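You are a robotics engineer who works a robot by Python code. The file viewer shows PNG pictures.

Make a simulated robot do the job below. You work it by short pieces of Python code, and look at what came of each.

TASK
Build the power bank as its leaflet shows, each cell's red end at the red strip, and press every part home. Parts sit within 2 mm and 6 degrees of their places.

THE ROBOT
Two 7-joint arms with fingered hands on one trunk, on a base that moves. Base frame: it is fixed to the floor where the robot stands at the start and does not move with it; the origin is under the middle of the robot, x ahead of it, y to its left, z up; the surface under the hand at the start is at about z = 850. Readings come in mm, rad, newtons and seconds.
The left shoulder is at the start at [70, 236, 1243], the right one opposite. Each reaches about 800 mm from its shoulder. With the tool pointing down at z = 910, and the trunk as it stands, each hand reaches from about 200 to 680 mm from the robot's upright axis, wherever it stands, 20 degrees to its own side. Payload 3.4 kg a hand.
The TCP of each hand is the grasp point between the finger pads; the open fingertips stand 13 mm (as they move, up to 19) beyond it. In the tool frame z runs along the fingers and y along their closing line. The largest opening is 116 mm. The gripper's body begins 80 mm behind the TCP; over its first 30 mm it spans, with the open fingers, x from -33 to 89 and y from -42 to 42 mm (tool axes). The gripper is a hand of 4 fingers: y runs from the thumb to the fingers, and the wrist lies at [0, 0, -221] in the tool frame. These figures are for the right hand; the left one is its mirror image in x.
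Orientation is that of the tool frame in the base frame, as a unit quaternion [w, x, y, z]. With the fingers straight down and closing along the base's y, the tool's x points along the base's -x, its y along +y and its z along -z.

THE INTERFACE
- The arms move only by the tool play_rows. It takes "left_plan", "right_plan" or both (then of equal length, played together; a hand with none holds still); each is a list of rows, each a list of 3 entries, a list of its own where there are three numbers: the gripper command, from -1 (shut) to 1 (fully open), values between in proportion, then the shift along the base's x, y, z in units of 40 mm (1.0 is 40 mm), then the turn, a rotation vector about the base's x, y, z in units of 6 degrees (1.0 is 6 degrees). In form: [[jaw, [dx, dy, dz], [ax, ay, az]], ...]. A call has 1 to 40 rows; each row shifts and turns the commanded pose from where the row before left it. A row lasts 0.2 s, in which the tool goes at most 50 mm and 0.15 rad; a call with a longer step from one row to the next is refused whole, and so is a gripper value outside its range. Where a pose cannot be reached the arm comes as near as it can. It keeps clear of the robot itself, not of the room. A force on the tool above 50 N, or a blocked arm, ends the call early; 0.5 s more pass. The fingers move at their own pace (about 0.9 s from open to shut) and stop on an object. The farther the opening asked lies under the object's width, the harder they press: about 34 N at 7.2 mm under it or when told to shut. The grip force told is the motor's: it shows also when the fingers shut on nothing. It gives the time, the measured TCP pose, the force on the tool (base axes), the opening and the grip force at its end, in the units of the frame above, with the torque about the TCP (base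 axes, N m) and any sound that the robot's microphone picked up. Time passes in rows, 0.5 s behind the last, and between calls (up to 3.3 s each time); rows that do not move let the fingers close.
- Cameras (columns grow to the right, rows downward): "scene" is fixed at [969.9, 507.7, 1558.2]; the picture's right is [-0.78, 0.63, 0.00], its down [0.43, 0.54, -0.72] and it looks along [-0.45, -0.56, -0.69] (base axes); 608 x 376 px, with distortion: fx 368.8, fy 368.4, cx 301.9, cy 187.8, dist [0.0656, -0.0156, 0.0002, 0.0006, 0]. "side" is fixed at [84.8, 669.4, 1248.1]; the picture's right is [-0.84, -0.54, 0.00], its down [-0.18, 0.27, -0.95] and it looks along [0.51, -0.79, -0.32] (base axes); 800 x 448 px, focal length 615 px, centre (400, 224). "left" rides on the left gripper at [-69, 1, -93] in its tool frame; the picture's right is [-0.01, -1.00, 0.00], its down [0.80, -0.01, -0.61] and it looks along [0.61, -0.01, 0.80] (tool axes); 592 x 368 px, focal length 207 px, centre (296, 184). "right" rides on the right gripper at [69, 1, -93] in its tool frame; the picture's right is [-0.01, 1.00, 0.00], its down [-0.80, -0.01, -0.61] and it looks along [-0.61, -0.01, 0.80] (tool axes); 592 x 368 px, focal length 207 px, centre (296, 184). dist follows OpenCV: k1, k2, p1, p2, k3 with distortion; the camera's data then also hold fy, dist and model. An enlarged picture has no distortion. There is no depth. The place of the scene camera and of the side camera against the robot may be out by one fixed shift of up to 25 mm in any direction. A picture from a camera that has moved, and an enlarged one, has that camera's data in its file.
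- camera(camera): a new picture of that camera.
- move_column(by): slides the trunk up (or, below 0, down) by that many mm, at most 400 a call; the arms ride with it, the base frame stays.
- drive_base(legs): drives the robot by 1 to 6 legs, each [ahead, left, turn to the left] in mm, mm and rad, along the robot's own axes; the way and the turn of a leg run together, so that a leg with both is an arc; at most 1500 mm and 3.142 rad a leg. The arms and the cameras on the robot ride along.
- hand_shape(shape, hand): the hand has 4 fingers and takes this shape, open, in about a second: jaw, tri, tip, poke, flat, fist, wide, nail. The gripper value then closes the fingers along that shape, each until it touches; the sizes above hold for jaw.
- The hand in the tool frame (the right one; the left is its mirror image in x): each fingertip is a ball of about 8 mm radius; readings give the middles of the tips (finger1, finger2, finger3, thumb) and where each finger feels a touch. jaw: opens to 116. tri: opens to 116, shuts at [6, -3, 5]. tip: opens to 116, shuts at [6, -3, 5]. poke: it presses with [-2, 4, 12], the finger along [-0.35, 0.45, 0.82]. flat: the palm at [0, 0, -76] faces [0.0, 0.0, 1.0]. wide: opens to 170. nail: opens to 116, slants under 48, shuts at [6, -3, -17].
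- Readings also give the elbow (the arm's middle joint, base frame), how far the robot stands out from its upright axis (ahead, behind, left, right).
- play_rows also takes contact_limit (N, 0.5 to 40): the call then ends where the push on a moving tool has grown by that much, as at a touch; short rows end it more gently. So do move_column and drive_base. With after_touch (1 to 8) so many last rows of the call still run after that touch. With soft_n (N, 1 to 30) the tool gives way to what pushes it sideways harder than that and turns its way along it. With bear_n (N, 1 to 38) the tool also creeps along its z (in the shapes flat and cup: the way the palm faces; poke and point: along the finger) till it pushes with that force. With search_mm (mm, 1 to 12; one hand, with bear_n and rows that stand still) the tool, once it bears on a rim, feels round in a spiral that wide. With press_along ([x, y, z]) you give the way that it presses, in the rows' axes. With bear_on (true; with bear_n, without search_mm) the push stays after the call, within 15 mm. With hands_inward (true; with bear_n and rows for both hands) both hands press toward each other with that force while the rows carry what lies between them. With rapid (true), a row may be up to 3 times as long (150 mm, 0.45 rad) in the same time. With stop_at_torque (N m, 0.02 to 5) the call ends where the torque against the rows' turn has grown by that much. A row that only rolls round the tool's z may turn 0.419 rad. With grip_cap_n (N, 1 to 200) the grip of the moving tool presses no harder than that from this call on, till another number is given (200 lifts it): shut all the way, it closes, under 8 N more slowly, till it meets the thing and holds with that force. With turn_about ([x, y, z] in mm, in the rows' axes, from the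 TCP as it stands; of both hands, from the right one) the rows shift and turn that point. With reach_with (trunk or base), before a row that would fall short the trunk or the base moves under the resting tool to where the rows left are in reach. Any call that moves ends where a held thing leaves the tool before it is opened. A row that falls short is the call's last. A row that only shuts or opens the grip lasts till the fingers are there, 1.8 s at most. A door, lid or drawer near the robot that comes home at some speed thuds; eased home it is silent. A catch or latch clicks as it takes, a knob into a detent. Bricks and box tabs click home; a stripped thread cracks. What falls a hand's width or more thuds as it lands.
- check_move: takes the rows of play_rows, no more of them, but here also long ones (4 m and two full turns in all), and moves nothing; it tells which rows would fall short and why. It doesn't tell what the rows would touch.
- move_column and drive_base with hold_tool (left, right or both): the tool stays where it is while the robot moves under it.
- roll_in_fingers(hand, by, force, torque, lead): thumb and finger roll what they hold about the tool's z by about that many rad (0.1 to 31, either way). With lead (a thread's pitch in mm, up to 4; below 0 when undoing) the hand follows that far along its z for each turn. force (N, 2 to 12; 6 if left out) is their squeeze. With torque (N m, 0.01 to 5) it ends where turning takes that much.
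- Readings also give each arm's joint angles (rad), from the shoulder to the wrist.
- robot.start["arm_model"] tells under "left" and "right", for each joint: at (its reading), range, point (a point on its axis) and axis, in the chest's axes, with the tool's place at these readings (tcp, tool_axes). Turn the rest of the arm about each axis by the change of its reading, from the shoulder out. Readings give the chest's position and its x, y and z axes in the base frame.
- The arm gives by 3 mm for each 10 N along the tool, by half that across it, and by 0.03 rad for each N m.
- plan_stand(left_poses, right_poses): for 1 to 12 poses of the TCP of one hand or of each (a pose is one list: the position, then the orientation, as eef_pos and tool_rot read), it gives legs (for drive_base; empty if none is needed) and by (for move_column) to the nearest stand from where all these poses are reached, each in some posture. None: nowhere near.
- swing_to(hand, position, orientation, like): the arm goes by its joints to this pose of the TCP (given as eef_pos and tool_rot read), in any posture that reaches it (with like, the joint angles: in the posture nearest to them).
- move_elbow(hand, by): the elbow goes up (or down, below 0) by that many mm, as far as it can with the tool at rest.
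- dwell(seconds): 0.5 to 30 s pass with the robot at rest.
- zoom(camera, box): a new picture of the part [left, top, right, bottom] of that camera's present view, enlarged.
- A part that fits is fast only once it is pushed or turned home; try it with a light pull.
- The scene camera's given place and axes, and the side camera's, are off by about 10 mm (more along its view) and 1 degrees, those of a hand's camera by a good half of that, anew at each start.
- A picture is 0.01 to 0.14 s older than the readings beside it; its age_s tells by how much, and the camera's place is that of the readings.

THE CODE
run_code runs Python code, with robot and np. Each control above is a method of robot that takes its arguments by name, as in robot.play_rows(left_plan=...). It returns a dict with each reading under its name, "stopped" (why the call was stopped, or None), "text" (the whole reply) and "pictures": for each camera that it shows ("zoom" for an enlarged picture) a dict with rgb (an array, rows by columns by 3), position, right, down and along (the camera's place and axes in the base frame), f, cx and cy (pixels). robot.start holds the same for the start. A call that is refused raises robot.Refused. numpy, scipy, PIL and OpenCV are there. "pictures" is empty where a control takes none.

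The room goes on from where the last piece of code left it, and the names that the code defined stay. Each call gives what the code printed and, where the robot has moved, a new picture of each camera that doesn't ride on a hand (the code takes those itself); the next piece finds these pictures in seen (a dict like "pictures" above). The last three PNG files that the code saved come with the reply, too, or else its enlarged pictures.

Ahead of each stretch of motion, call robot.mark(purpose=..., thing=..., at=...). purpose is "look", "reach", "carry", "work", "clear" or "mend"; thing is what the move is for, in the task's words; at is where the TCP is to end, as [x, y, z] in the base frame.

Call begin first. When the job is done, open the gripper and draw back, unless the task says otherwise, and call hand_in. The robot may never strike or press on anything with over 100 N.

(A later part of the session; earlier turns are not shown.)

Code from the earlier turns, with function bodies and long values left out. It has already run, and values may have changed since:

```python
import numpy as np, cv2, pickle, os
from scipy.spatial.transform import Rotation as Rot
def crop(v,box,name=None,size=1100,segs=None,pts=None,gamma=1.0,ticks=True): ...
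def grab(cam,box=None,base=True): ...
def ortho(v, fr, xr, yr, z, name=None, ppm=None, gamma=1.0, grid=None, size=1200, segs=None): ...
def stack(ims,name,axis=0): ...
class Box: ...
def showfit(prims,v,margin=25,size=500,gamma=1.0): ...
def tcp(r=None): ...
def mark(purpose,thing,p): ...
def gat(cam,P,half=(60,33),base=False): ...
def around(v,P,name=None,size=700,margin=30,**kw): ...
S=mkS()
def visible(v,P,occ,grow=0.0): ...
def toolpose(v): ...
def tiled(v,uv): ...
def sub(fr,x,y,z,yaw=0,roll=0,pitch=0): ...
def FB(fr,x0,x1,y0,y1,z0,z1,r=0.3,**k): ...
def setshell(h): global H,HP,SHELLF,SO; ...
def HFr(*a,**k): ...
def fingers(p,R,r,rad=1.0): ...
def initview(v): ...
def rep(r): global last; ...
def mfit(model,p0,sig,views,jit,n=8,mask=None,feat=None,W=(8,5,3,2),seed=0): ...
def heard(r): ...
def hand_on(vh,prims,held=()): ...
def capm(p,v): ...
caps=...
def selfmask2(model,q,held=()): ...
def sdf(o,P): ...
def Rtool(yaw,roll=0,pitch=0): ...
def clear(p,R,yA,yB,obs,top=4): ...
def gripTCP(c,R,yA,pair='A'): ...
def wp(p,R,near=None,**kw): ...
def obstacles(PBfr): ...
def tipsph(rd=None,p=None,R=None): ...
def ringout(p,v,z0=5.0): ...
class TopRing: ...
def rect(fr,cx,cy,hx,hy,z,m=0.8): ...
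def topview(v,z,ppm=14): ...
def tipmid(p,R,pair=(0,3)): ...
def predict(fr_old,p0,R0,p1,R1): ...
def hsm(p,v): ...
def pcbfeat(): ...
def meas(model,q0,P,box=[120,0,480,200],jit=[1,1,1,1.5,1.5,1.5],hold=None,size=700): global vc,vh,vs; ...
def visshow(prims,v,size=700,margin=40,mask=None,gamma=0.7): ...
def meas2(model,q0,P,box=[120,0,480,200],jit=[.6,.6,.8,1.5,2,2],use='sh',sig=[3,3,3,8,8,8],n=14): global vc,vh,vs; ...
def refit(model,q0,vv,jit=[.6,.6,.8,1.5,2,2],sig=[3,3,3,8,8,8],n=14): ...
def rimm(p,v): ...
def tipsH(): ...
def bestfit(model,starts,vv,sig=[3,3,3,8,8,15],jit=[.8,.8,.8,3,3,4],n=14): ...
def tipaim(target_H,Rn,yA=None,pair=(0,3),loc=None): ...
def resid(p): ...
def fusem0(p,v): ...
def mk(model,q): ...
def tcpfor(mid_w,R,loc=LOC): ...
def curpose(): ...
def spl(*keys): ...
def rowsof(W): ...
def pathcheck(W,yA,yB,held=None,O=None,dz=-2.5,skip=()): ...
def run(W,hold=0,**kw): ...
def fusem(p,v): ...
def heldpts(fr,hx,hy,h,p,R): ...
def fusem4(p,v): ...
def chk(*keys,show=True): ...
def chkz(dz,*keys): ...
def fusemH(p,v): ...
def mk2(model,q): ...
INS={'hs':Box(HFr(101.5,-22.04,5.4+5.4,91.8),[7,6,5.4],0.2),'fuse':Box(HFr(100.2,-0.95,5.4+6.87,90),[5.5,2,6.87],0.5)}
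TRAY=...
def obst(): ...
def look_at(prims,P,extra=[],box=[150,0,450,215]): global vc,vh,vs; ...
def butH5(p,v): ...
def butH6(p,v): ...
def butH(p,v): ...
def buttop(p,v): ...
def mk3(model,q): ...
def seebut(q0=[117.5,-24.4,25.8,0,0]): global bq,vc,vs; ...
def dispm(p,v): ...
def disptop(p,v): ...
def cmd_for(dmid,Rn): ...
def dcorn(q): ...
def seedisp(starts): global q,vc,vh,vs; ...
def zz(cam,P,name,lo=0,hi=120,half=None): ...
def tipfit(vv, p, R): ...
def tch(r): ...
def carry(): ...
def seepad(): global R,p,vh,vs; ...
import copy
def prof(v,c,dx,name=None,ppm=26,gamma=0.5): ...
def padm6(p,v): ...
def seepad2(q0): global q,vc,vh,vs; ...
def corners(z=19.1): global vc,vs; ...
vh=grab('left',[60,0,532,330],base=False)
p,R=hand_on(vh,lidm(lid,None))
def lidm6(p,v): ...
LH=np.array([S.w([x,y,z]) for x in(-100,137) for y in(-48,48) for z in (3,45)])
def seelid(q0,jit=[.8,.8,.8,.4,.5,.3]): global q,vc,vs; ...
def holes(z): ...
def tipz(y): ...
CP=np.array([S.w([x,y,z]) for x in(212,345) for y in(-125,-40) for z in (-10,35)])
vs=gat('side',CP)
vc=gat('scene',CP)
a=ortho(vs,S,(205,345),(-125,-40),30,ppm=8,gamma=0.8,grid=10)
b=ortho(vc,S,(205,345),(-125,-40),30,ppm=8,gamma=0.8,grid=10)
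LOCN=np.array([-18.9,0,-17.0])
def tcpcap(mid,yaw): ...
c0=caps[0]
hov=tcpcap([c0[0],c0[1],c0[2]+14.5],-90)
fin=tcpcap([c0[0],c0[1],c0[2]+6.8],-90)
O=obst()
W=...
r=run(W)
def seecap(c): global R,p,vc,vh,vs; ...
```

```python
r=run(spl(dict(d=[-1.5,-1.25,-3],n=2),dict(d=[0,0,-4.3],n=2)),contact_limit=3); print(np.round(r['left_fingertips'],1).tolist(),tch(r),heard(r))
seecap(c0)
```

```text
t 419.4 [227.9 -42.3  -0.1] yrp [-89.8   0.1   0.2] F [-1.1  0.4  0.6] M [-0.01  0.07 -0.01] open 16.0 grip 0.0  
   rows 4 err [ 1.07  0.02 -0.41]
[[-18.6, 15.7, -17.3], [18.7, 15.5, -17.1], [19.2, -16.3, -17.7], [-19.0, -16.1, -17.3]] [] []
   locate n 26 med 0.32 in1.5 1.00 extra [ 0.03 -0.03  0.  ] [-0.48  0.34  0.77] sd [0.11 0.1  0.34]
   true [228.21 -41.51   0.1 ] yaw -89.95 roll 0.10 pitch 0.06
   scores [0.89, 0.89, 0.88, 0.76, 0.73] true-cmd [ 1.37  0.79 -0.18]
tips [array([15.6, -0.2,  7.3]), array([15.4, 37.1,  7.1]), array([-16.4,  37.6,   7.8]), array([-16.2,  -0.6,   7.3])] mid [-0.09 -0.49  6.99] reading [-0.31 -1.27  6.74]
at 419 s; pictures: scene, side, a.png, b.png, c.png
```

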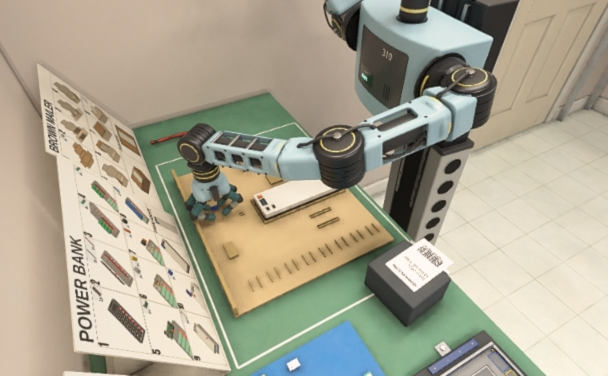

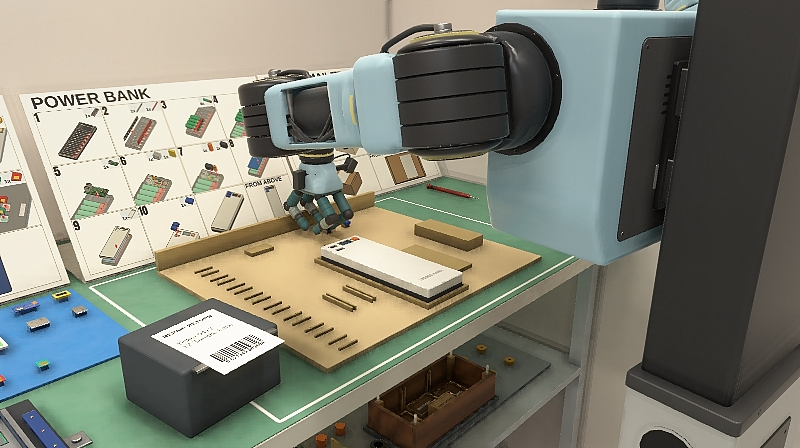

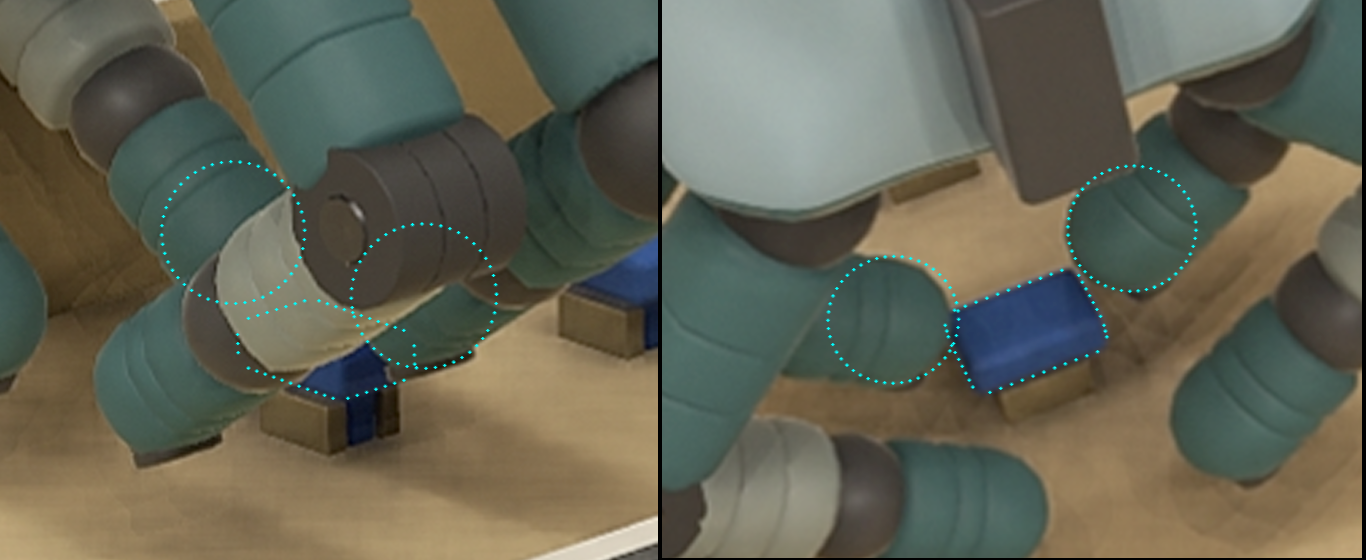

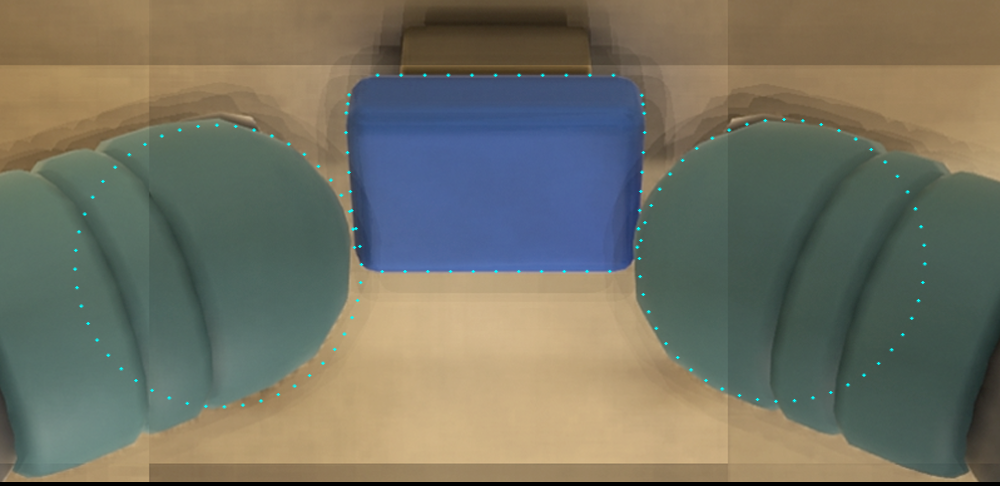

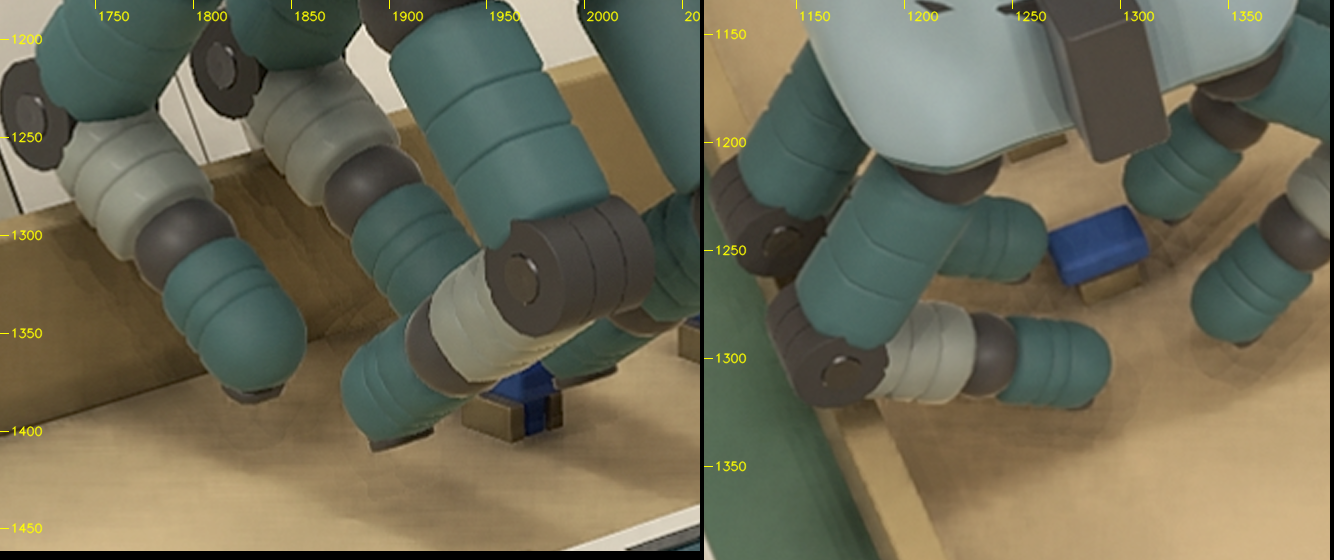

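```python
O=obst(); cl=[c for c in clear(p+[0,0,-0.5],R,11.5,9.6,O,6) if c[1]=='wall']; print(cl)
if cl[0][0]>0.3:
    r=run(spl(dict(d=[0,0.3,-0.5],open=12,n=1),dict(open=4,n=1)),grip_cap_n=3); print(np.round(r['left_fingertips'],1).tolist(),tch(r),heard(r))
    if 5.5<r['left_opening']<11:
        mark('carry','blue cap',[228,-41,3])
        r=run(spl(dict(d=[0,0,4],n=2))); print(np.round(r['left_fingertips'],1).tolist(),tch(r),heard(r))
    P=np.array([S.w([c0[0]+x,c0[1]+y,z]) for x in(-22,22) for y in(-10,10) for z in(-3,25)])
    vs=gat('side',P); vc=gat('scene',P); vh=grab('left',[220,60,372,200],base=False); vh.read=last
    stack([around(vs,P,size=700,margin=0,gamma=.8),around(vc,P,size=700,margin=0,gamma=.8)],'a.png',axis=1); around(vh,P,'b.png',size=1000,margin=0,gamma=.8)
```

```text
[(0.5, 'wall', 'B+link')]
t 420.9 [228.  -42.7  -0.3] yrp [-89.8   0.1   0.1] F [-0.   0.3  1.2] M [-0.01  0.01  0.  ] open 8.6 grip 3.3  
   rows 2 err [ 1.14 -0.67 -0.11]
[[-19.2, 12.1, -18.3], [18.3, 10.1, -18.4], [19.6, -9.4, -19.1], [-19.1, -12.0, -18.5]] [[-19.2, 8.9, -10.4], [-18.6, -8.4, -10.6]] []
t 421.7 [228.6 -42.7   3.5] yrp [-89.9   0.1   0.1] F [ 0.4  1.1 -0.8] M [ 0.01 -0.02  0.02] open 8.3 grip 3.7  
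   rows 2 err [ 1.75 -0.67 -0.31]
[[-19.2, 12.1, -18.3], [18.3, 10.1, -18.4], [19.6, -9.4, -19.1], [-19.1, -12.0, -18.5]] [[-18.1, 9.2, -10.4], [-18.3, -9.7, -10.0]] []
at 422 s; pictures: scene, side, a.png, b.png
```

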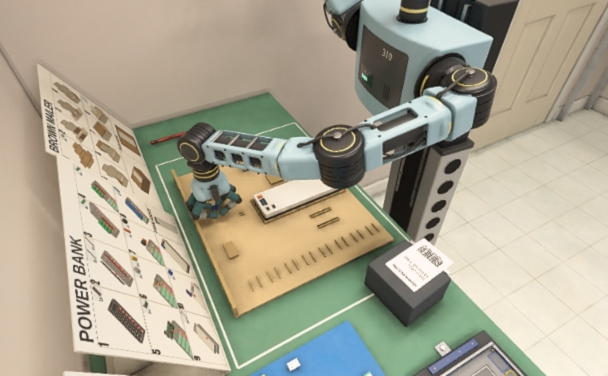

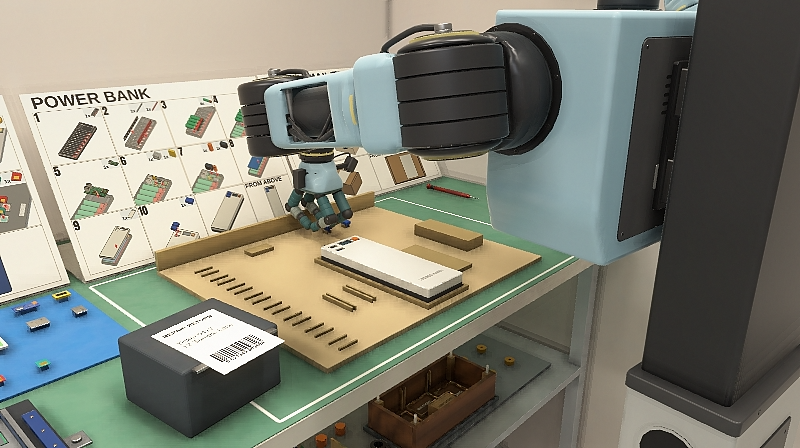

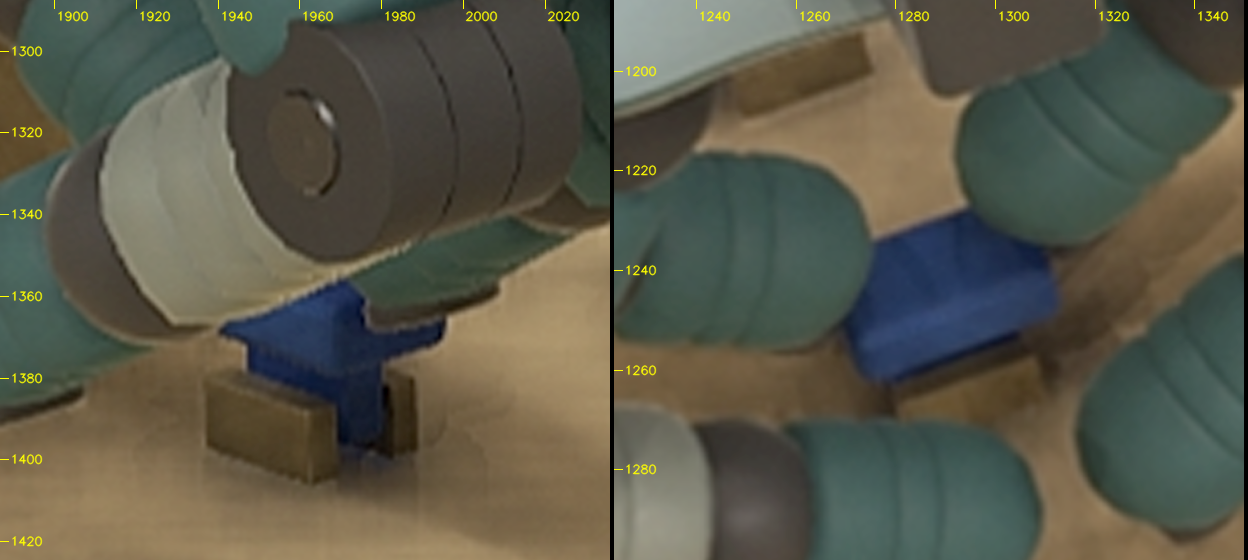

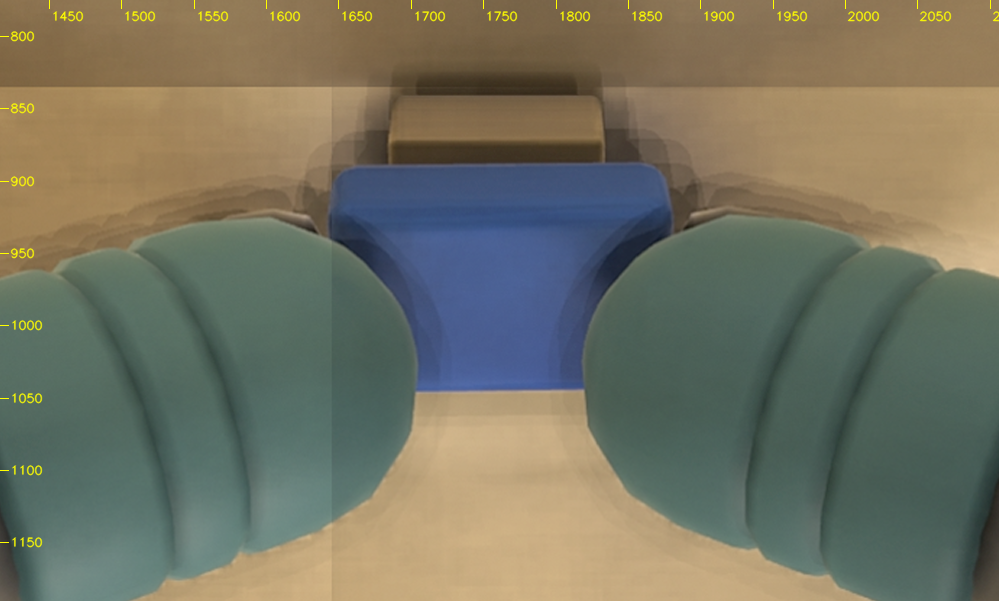

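```python
def capw(fr,tongue=(5.7,2.2,6.8)):
    return [Box(sub(fr,[0,0,-2.85]) if False else fr_shift(fr,-2.85),[8.87,5.85,2.85],1.2,step=1.0),Box(fr_shift(fr,-5.7-tongue[2]/2),[tongue[0],tongue[1],tongue[2]/2],0.4,step=1.0)]
def fr_shift(fr,dz):
    f=copy.copy(fr); f.o=fr.o+fr.R[:,2]*dz; return f
def cap6(p,v): return capw(HFr(*p[:6]))
def head6(p,v): return capw(HFr(*p[:6]))[:1]
def inhand(q0):
    global vh
    vh=grab('left',[220,60,372,215],base=False); vh.read=last; vh.prior=np.zeros(6); vh.extra=np.zeros(6)
    tp,tR=toolpose(vh); F=fingers(tp,tR,last)
    q=mfit(head6,q0,[2,2,2,3,1,1],[vh],[.5,.5,.5,1,.3,.3],n=10,mask=lambda v,P,uv:visible(v,P,F,0.5)&tiled(v,uv),W=(10,6,3,2))
    f=HFr(*q); print('cap in tool',np.round(tR.T@(f.o-tp),2),'axes',np.round(np.degrees(Rot.from_matrix(tR.T@f.R@np.array([[0,1,0],[1,0,0],[0,0,-1.]]).T).as_rotvec()),1))
    return q
initview(vh)
c=H.l(S.w([228.9,-59.95,13]))
q=inhand([*c,0,0,0])
print(S.l(HFr(*q).o))
stack([showfit(cap6(q,None),vh,size=800,margin=60,gamma=.8)],'b.png')
q2=mfit(cap6,q,[1,0.3,1.5,1,1,1],[vs,vc],[.3,.1,.6,.3,.3,.3],n=10,W=(5,3,2),mask=selfmask2(cap6,q)); print(S.l(HFr(*q2).o))
stack([showfit(cap6(q2,None),vs,size=650,margin=25,gamma=.7),showfit(cap6(q2,None),vc,size=650,margin=20,gamma=.7)],'a.png',axis=1)
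```

```text
score 1.00 (2 of 10) fit [228.33, -60.08, 14.07, 0.9, -0.31, 0.17] [('left', 21, 0.0)]
cap in tool [-18.69  -0.38 -10.96] axes [-0.  -0.3 -0.8]
[228.06 -60.52  14.07]
score 0.65 (4 of 10) fit [228.22, -60.16, 12.0, 0.36, -0.94, -0.91] [('side', 59, 0.45), ('scene', 59, 0.24)]
[227.94 -60.6   12.  ]
at 422 s; pictures: b.png, a.png
```

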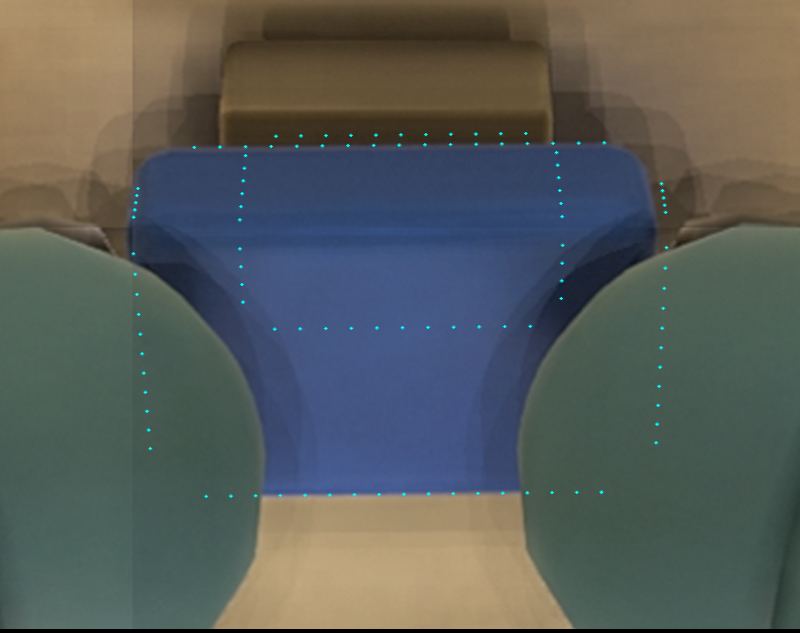

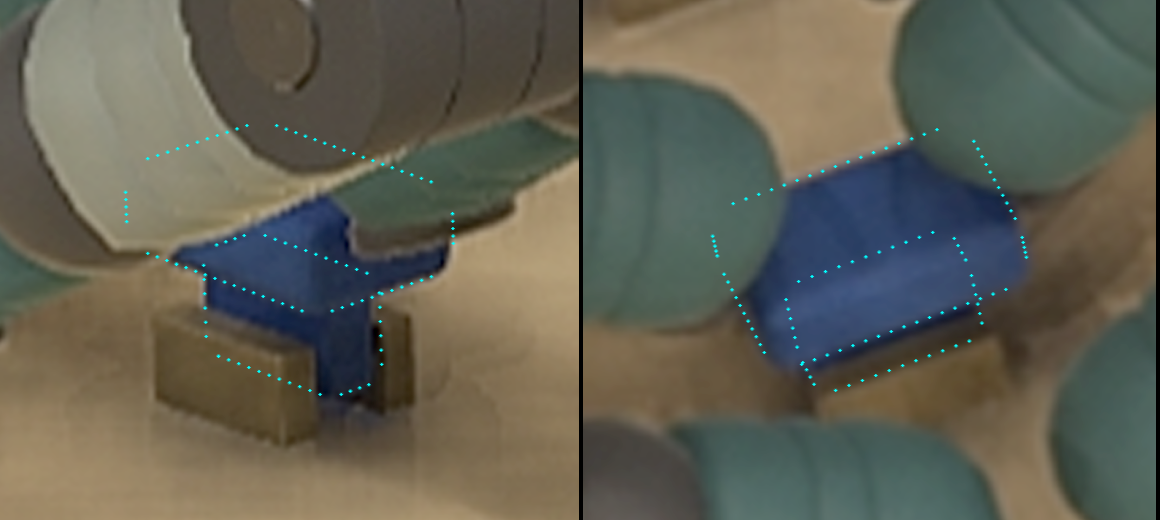

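```python
TRAY.pop('cap0',None)
CL=np.array([-18.7,-0.2,-10.4])
def tcp_for_cap(Ph,yaw): return S.l(H.w(Ph)-Rtool(yaw)@CL)
tg=tcp_for_cap([117.25,23,39.4],0); print(tg)
W=spl(dict(d=[0,0,13],n=2),dict(p=[205,-32,36],yaw=-68,n=3),dict(p=[tg[0]+10,tg[1]-5,39],yaw=-10,n=8),dict(p=tg,yaw=0,n=4))
pathcheck(W,12,9.8,dz=-1.5,held=np.array([[-18.7+a,b,z] for a in(-6,6) for b in(-9,9) for z in(-5,2.3)]))
t=robot.check_move(left_plan=rowsof(W)[0])['text']; print(t[:30])
USBP=np.array([S.w([x,y,z]) for x in(88,135) for y in(5,42) for z in(20,45)])
def seeins(q0,held=True):
    global vs,vc,vh,q
    vs=gat('side',USBP); vc=gat('scene',USBP); vh=grab('left',[200,40,392,230],base=False); vh.read=last
    q=mfit(cap6,q0,[3,3,3,3,3,3],[vs,vc],[.8,.8,.8,1,1,1],n=14,W=(7,5,3,2),mask=selfmask2(cap6,q0))
    f=HFr(*q); print('tongue bottom',np.round(H.l(f.w([0,0,-12.5])),2))
    stack([showfit(cap6(q,None),vs,size=680,margin=60,gamma=.7),showfit(cap6(q,None),vc,size=680,margin=45,gamma=.7)],'a.png',axis=1); crop(vh,[1200,300,2350,1350],'b.png',size=1000,gamma=.8)
if t.startswith('every') and max(np.linalg.norm(r_[2])*6 for r_ in rowsof(W)[0])<8.55:
    mark('carry','blue cap',tcp_for_cap([117.25,23,30],0))
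    r=run(W); print(np.round(r['left_fingertips'],1).tolist(),tch(r),heard(r))
    seeins([*H.l(tcp()[0]+tcp()[1]@CL),90,0,0])
```

```text
[98.27 22.75 29.  ]
rows 17 max step 17.0 max turn 9.0
[(8.3, 'wall', 7.3, 'tray'), (15.6, 'wall', 15.4, 'tray'), (23.4, 'wall', 23.1, 'tray'), (33.4, 'wall', 30.7, 'tray'), (40.3, 'wall', 34.7, 'tray'), (39.6, 'lid', 35.4, 'tray'), (31.8, 'lid', 36.0, 'tray'), (23.5, 'lid', 36.6, 'tray'), (21.0, 'lid', 28.2, 'lid'), (21.3, 'lid', 17.6, 'lid'), (21.5, 'lid', 11.8, 'lid'), (21.6, 'lid', 11.7, 'lid'), (21.7, 'lid', 11.8, 'lid'), (20.1, 'lid', 10.2, 'lid'), (16.7, 'lid', 6.8, 'lid'), (13.2, 'lid', 3.3, 'lid'), (11.7, 'lid', 1.8, 'lid')]
every row is in reach
left fin
at 422 s; pictures: scene, side
```

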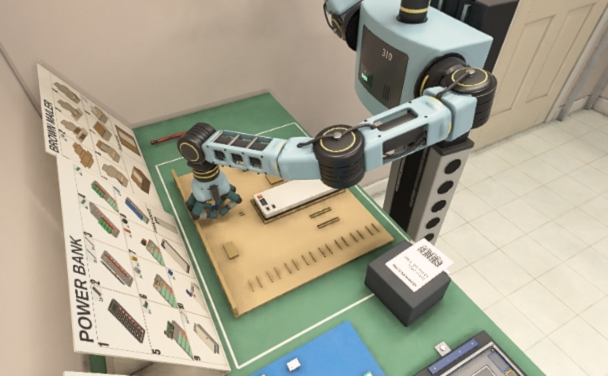

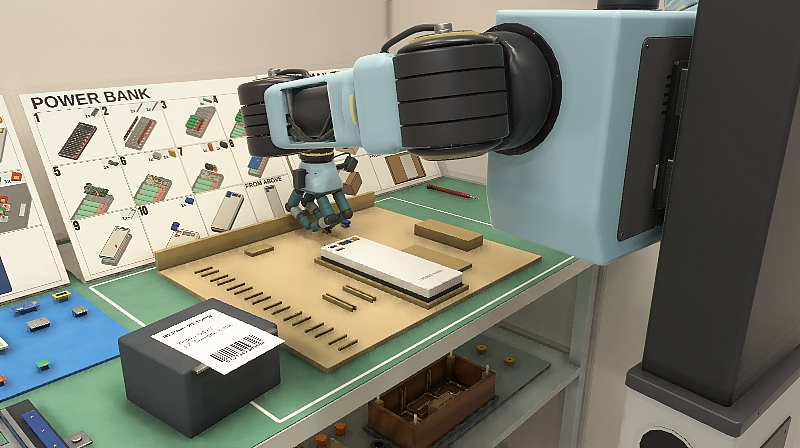

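```python
W=spl(dict(d=[0,0,13],n=2),dict(p=[207,-33,36],yaw=-71,n=3),dict(p=[tg[0]+10,tg[1]-5,39],yaw=-12,n=8),dict(p=tg+[0,0,0.5],yaw=0,n=4))
mt=max(np.linalg.norm(r_[2])*6 for r_ in rowsof(W)[0]); print(mt)
if mt<8.55:
    mark('carry','blue cap',tcp_for_cap([117.25,23,30],0))
    r=run(W); print(np.round(r['left_fingertips'],1).tolist(),tch(r),heard(r))
    seeins([*H.l(tcp()[0]+tcp()[1]@CL),90,0,0])
```

```text
8.464586350045138
t 425.5 [100.1  22.1  30.5] yrp [-0.  -0.1 -0.1] F [-0.5  0.6 -0.7] M [ 0.   -0.02  0.02] open 8.3 grip 2.8  
   rows 17 err [ 1.86 -0.65  0.96]
[[-19.2, 12.1, -18.3], [18.3, 10.1, -18.4], [19.6, -9.4, -19.1], [-19.1, -12.0, -18.5]] [[-18.1, 9.4, -9.6], [-18.8, -8.4, -8.6]] []
score 0.86 (7 of 14) fit [118.91, 22.22, 39.41, 87.91, 1.02, 0.53] [('side', 27, 0.04), ('scene', 31, 0.28)]
tongue bottom [118.68  22.12  26.92]
at 426 s; pictures: scene, side, a.png, b.png
```

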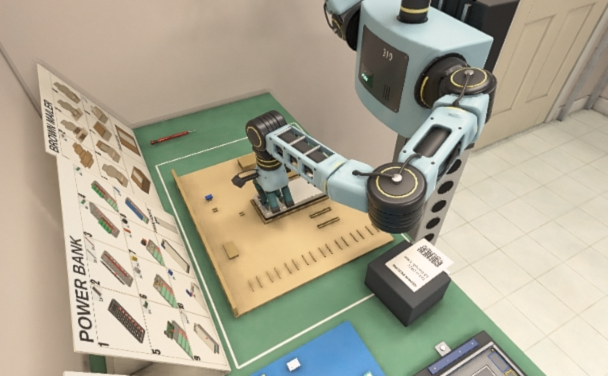

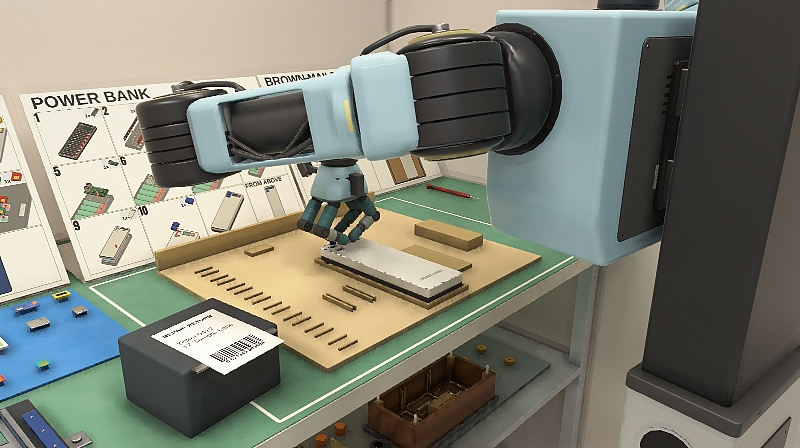

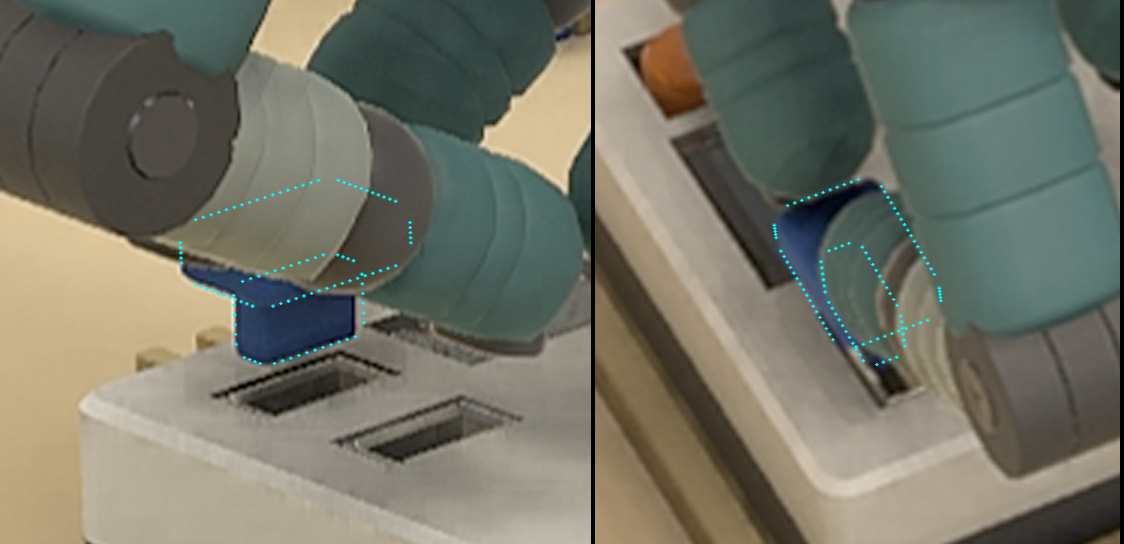

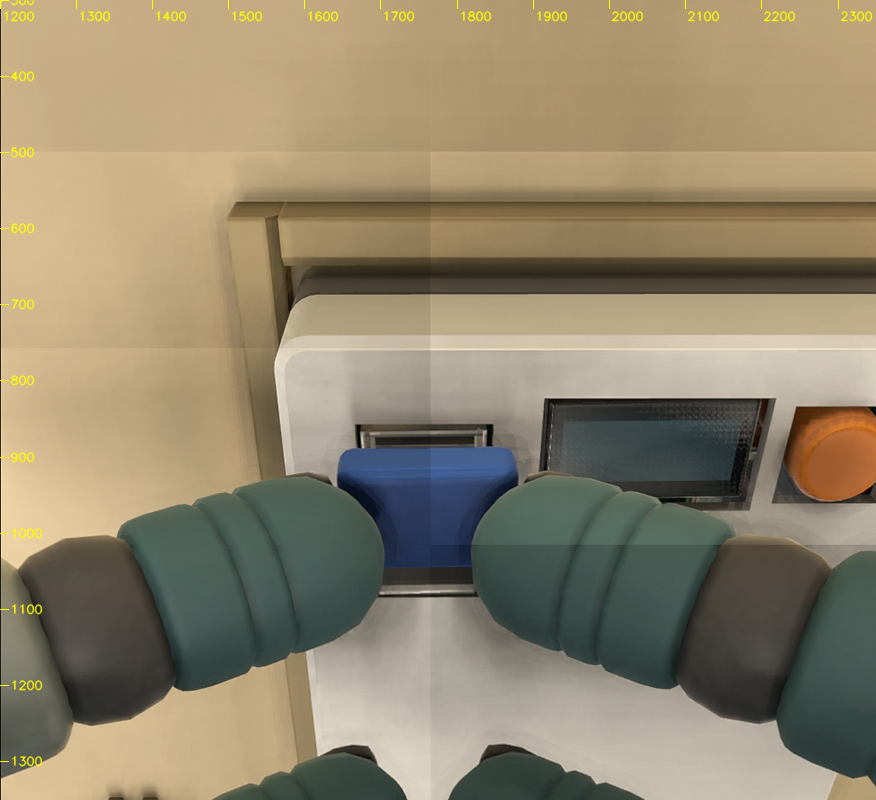

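```python
ZL=23.42
def holeprims(fr,z=ZL):
    return [FB(fr,x-a/2,x+a/2,y-b/2,y+b/2,z-0.02,z,0.0,step=1.2) for x,y,a,b in((101.25,23,8.4,15.4),(117.25,23,8.4,15.4),(117.25,-3,14.4,25.4),(117.25,-24.4,12.4,12.4))]
vs2=gat('side',LH); vc2=gat('scene',LH)
ql=mfit(lidm6,[18.25,0,16.62,0,0,0],[1,1,.3,.5,.1,.1],[vs2,vc2],[.3,.3,.1,.1,.02,.02],n=5,W=(5,3,2))
LFr=HFr(ql[0],ql[1],0,ql[3],0,0); LFr.o=LFr.w([-18.25,0,0]); print('lid frame in H',H.l(LFr.o))
def capmeas(q0,tong=(5.4,2.15,6.8),box=[200,40,420,230]):
    global vs,vc,vh,q,p,R
    vs=gat('side',USBP); vc=gat('scene',USBP); vh=grab('left',box,base=False); vh.read=last
    hp=holeprims(LFr); model=lambda p_,v: capw(HFr(*p_[:6]),tong)
    p,R=hand_on(vh,hp,held=model(q0,None))
    tp,tR=toolpose(vh); F=fingers(tp,tR,last)
    def mask(v,P,uv):
        m=visible(v,P,F,0.5)&tiled(v,uv)
        hd=model(q0,None)[0]; tg_=sdf(hd,P)>0.8
        if tg_.any(): m[tg_]&=visible(v,P[tg_],[hd],0.2)
        return m
    q=mfit(model,q0,[3,3,3,3,3,3],[vs,vc,vh],[.5,.5,.5,1,1,1],n=14,W=(7,5,3,2),mask=mask)
    f=HFr(*q); print('top in lid frame',np.round(LFr.l(f.o),2),'tongue bottom',np.round(LFr.l(f.w([0,0,-12.5])),2),'cap in tool',np.round(tR.T@(f.o-tp),2))
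    pr=model(q,None)
    stack([showfit(pr+hp[:2],vs,size=680,margin=25,gamma=.7),showfit(pr+hp[1:3],vc,size=680,margin=15,gamma=.7)],'a.png',axis=1); stack([showfit(pr[:1]+hp,vh,size=1100,margin=25,gamma=.8)],'b.png')
capmeas([118.9,22.3,39.4,89.5,0,0])
```

```text
score 0.68 (5 of 5) fit [18.3, 0.03, 16.75, 0.11, 0.04, -0.02] [('side', 89, 0.2), ('scene', 70, 0.53)]
lid frame in H [ 0.05 -0.01  0.  ]
   locate n 97 med 0.25 in1.5 1.00 extra [-0.02 -0.01  0.01] [-0.07 -0.81  1.18] sd [0.13 0.12 0.15]
   true [100.18  22.29  29.31] yaw -0.06 roll -0.01 pitch -0.12
   scores [0.76, 0.75, 0.75, 0.42, 0.38] true-cmd [ 1.91 -0.46 -0.19]
score 0.83 (2 of 14) fit [118.77, 22.75, 39.54, 90.46, 1.72, -0.62] [('side', 16, 0.04), ('scene', 7, 0.03), ('left', 21, 0.28)]
top in lid frame [118.76  22.52  39.54] tongue bottom [118.39  22.65  27.05] cap in tool [-18.33   0.02 -10.19]
at 426 s; pictures: a.png, b.png
```

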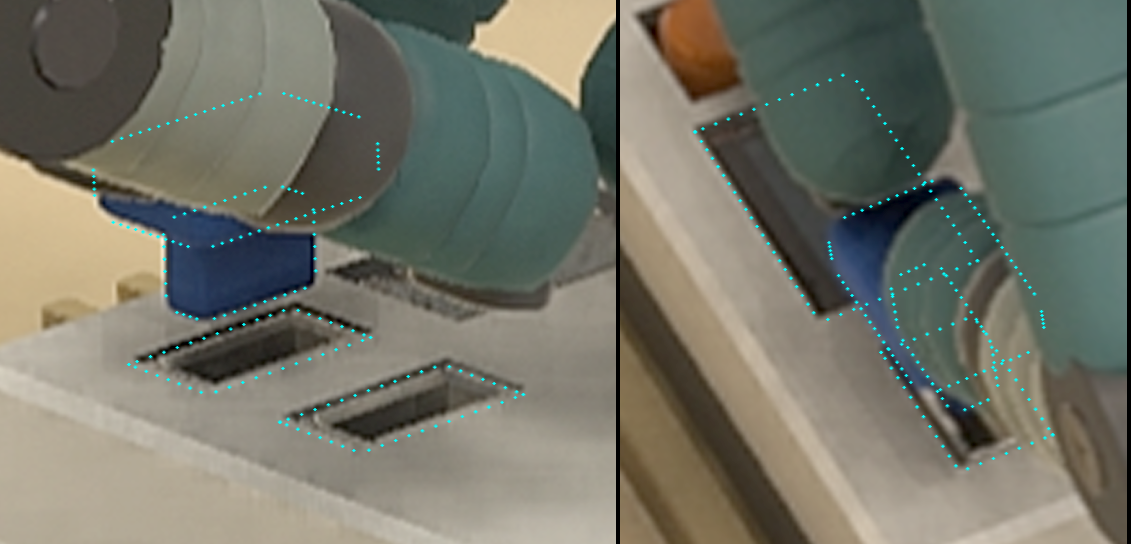

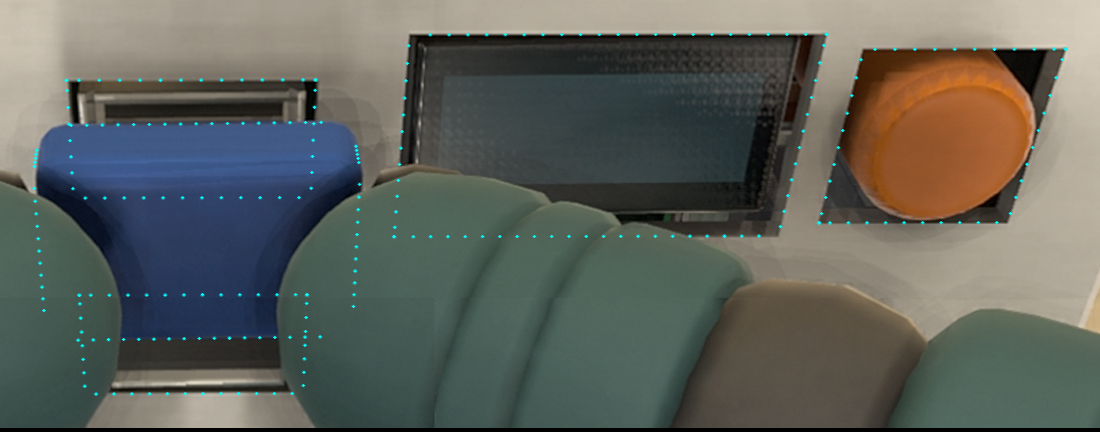

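```python
r=run(spl(dict(d=[-1.3,0.35,-2.4],n=2)),contact_limit=2); print(tch(r),heard(r))
capmeas([117.4,23,37.1,90.3,1,0])
```

```text
t 426.3 [98.9 23.3 26.4] yrp [-0.  -0.1 -0.1] F [ 0.4 -0.  -0.2] M [-0.01 -0.01  0.  ] open 8.3 grip 3.0  
   rows 2 err [ 1.95  0.22 -0.74]
[[-17.8, 8.3, -9.8], [-18.0, -9.4, -9.1]] []
   locate n 95 med 0.25 in1.5 0.98 extra [-0.04  0.   -0.11] [-0.92 -1.28  0.32] sd [0.14 0.11 0.15]
   true [99.61 23.35 26.36] yaw -0.10 roll 0.06 pitch -0.17
   scores [0.78, 0.59, 0.51, 0.41, 0.3] true-cmd [ 2.64  0.25 -0.74]
score 0.75 (8 of 14) fit [117.65, 23.55, 35.33, 89.69, 1.72, -1.99] [('side', 20, 0.62), ('scene', 6, 1.23), ('left', 32, 0.23)]
top in lid frame [117.64  23.33  35.33] tongue bottom [117.27  23.77  22.85] cap in tool [-17.78  -0.21  -8.92]
at 426 s; pictures: scene, side, a.png, b.png
```

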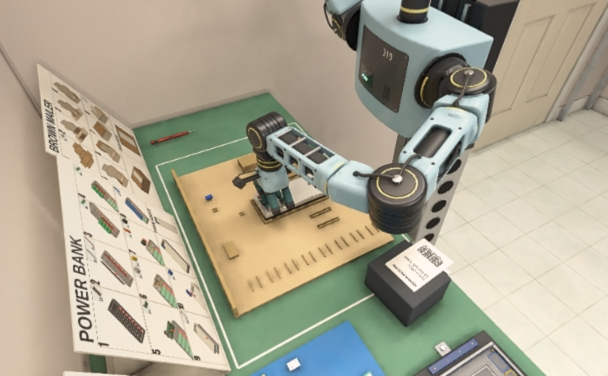

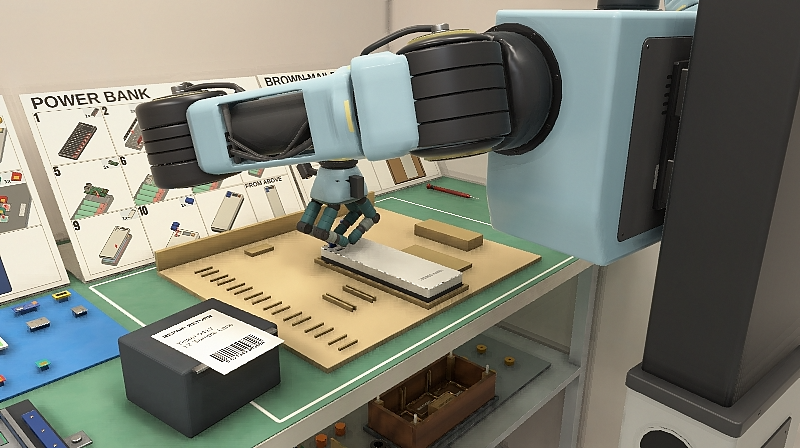

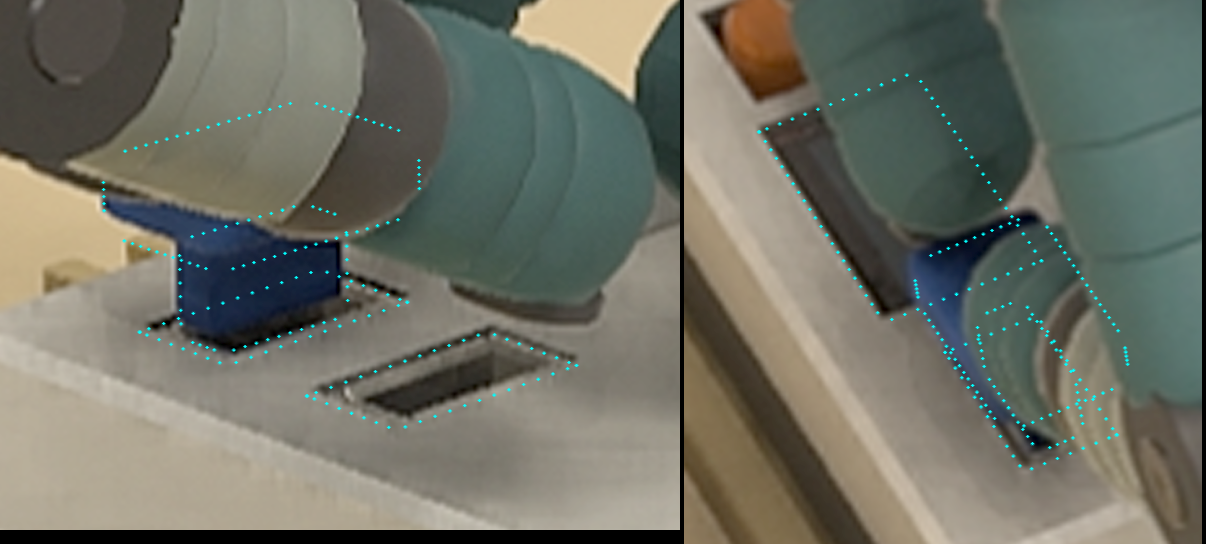

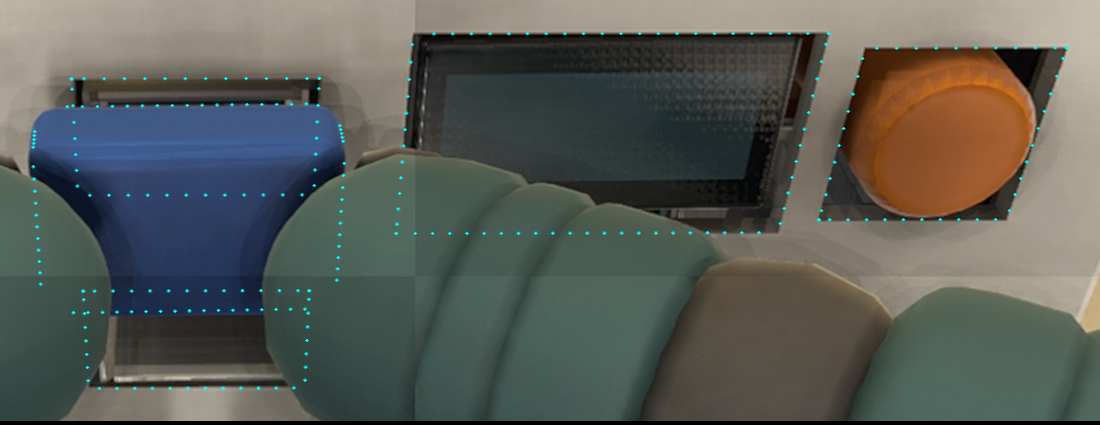

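```python
qq=[118.77-0.57,22.75+1.06,39.54-2.95,90.4,1.72,-0.62]
pr=capw(HFr(*qq),(5.4,2.15,6.8))
stack([showfit(pr[1:],vs,size=700,margin=22,gamma=.6),around(vs,H.w([117.5,23,26]),size=700,margin=42,gamma=.6)],'a.png',axis=1)
stack([showfit(pr[:1],vh,size=700,margin=40,gamma=.8)],'b.png')
stack([ortho(vs,LFr,(95,125),(12,34),z,ppm=22,gamma=0.6,grid=1) for z in (23.4,24.1)],'c.png',axis=1)
```

```text
at 426 s; pictures: a.png, b.png, c.png
```

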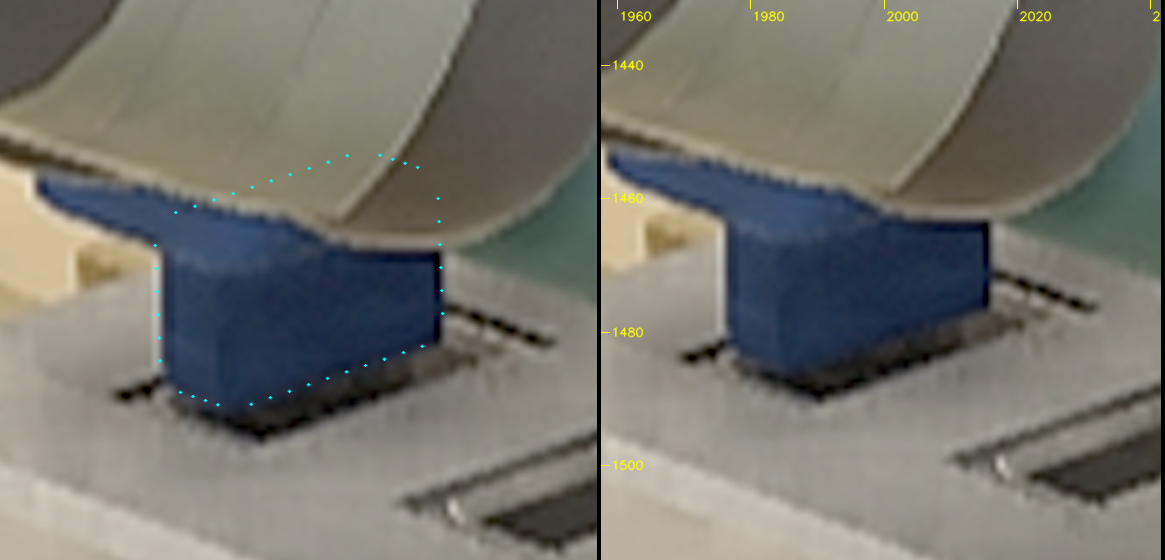

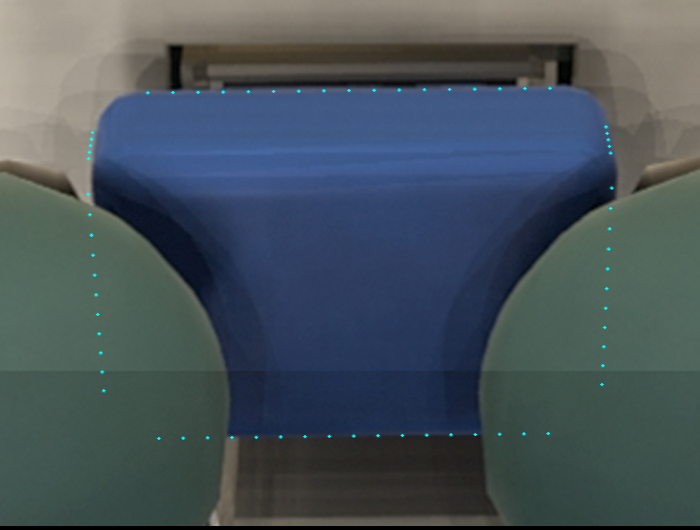

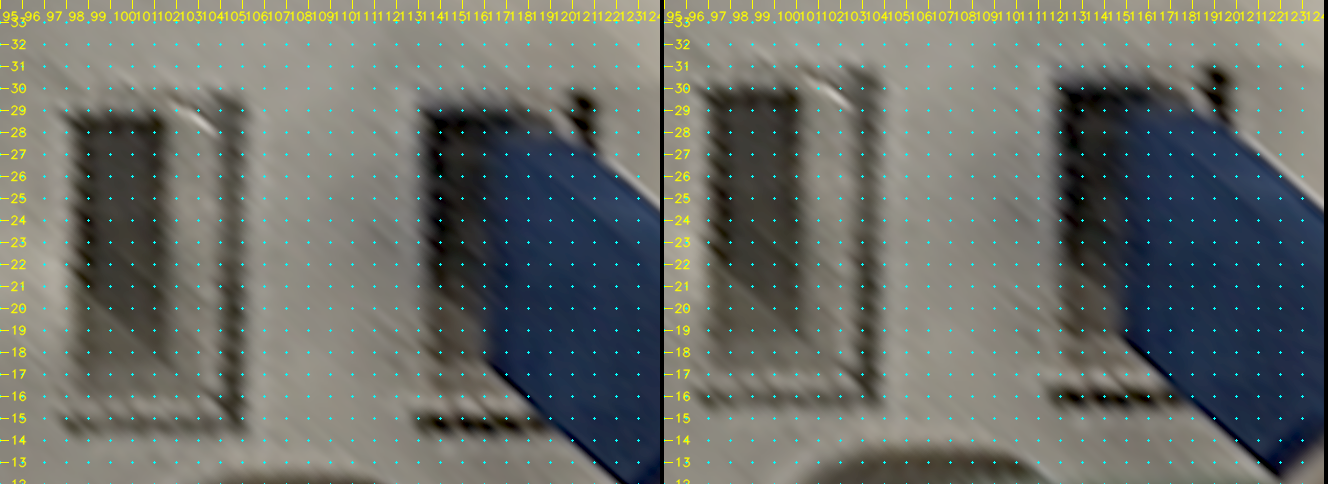

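```python
W=spl(dict(d=[-0.5,-0.55,-0.1],n=1),dict(d=[0,0,-6.0],n=4))
r=run(W,contact_limit=2); print(tch(r),heard(r))
def capsee():
    global vs,vc,vh,p,R
    vs=gat('side',USBP); vc=gat('scene',USBP); vh=grab('left',[200,40,420,230],base=False); vh.read=last
    try:
        p,R=hand_on(vh,holeprims(LFr)[2:]); print('cap top by hand',np.round(LFr.l(p+R@np.array([-18.33,0.02,-10.19])),2))
    except Exception as e: print(e)
    stack([around(vs,USBP,size=680,margin=0,gamma=.7),around(vc,USBP,size=680,margin=0,gamma=.7)],'a.png',axis=1); crop(vh,[1400,600,2350,1250],'b.png',size=1000,gamma=.8)
capsee()
```

```text
t 427.5 [97.6 22.4 26.1] yrp [-0.2 -0.1 -0.1] F [-0.9 -1.   0.3] M [-0.03 -0.   -0.01] open 8.2 grip 2.9 STOP stopped in row 4 (left hand): the force on the tool changed by as much as was asked; the c 
[[-17.2, 9.1, -10.0], [-17.8, -8.8, -9.2]] []
   locate n 79 med 0.23 in1.5 1.00 extra [ 0.02  0.01 -0.06] [-0.87 -0.83  1.72] sd [0.11 0.15 0.15]
   true [97.87 23.05 25.26] yaw -0.07 roll 0.04 pitch -0.13
   scores [0.94, 0.93, 0.64, 0.59, 0.59] true-cmd [ 0.31  0.67 -0.8 ]
cap top by hand [116.45  23.27  35.49]
at 428 s; pictures: scene, side, a.png, b.png
```

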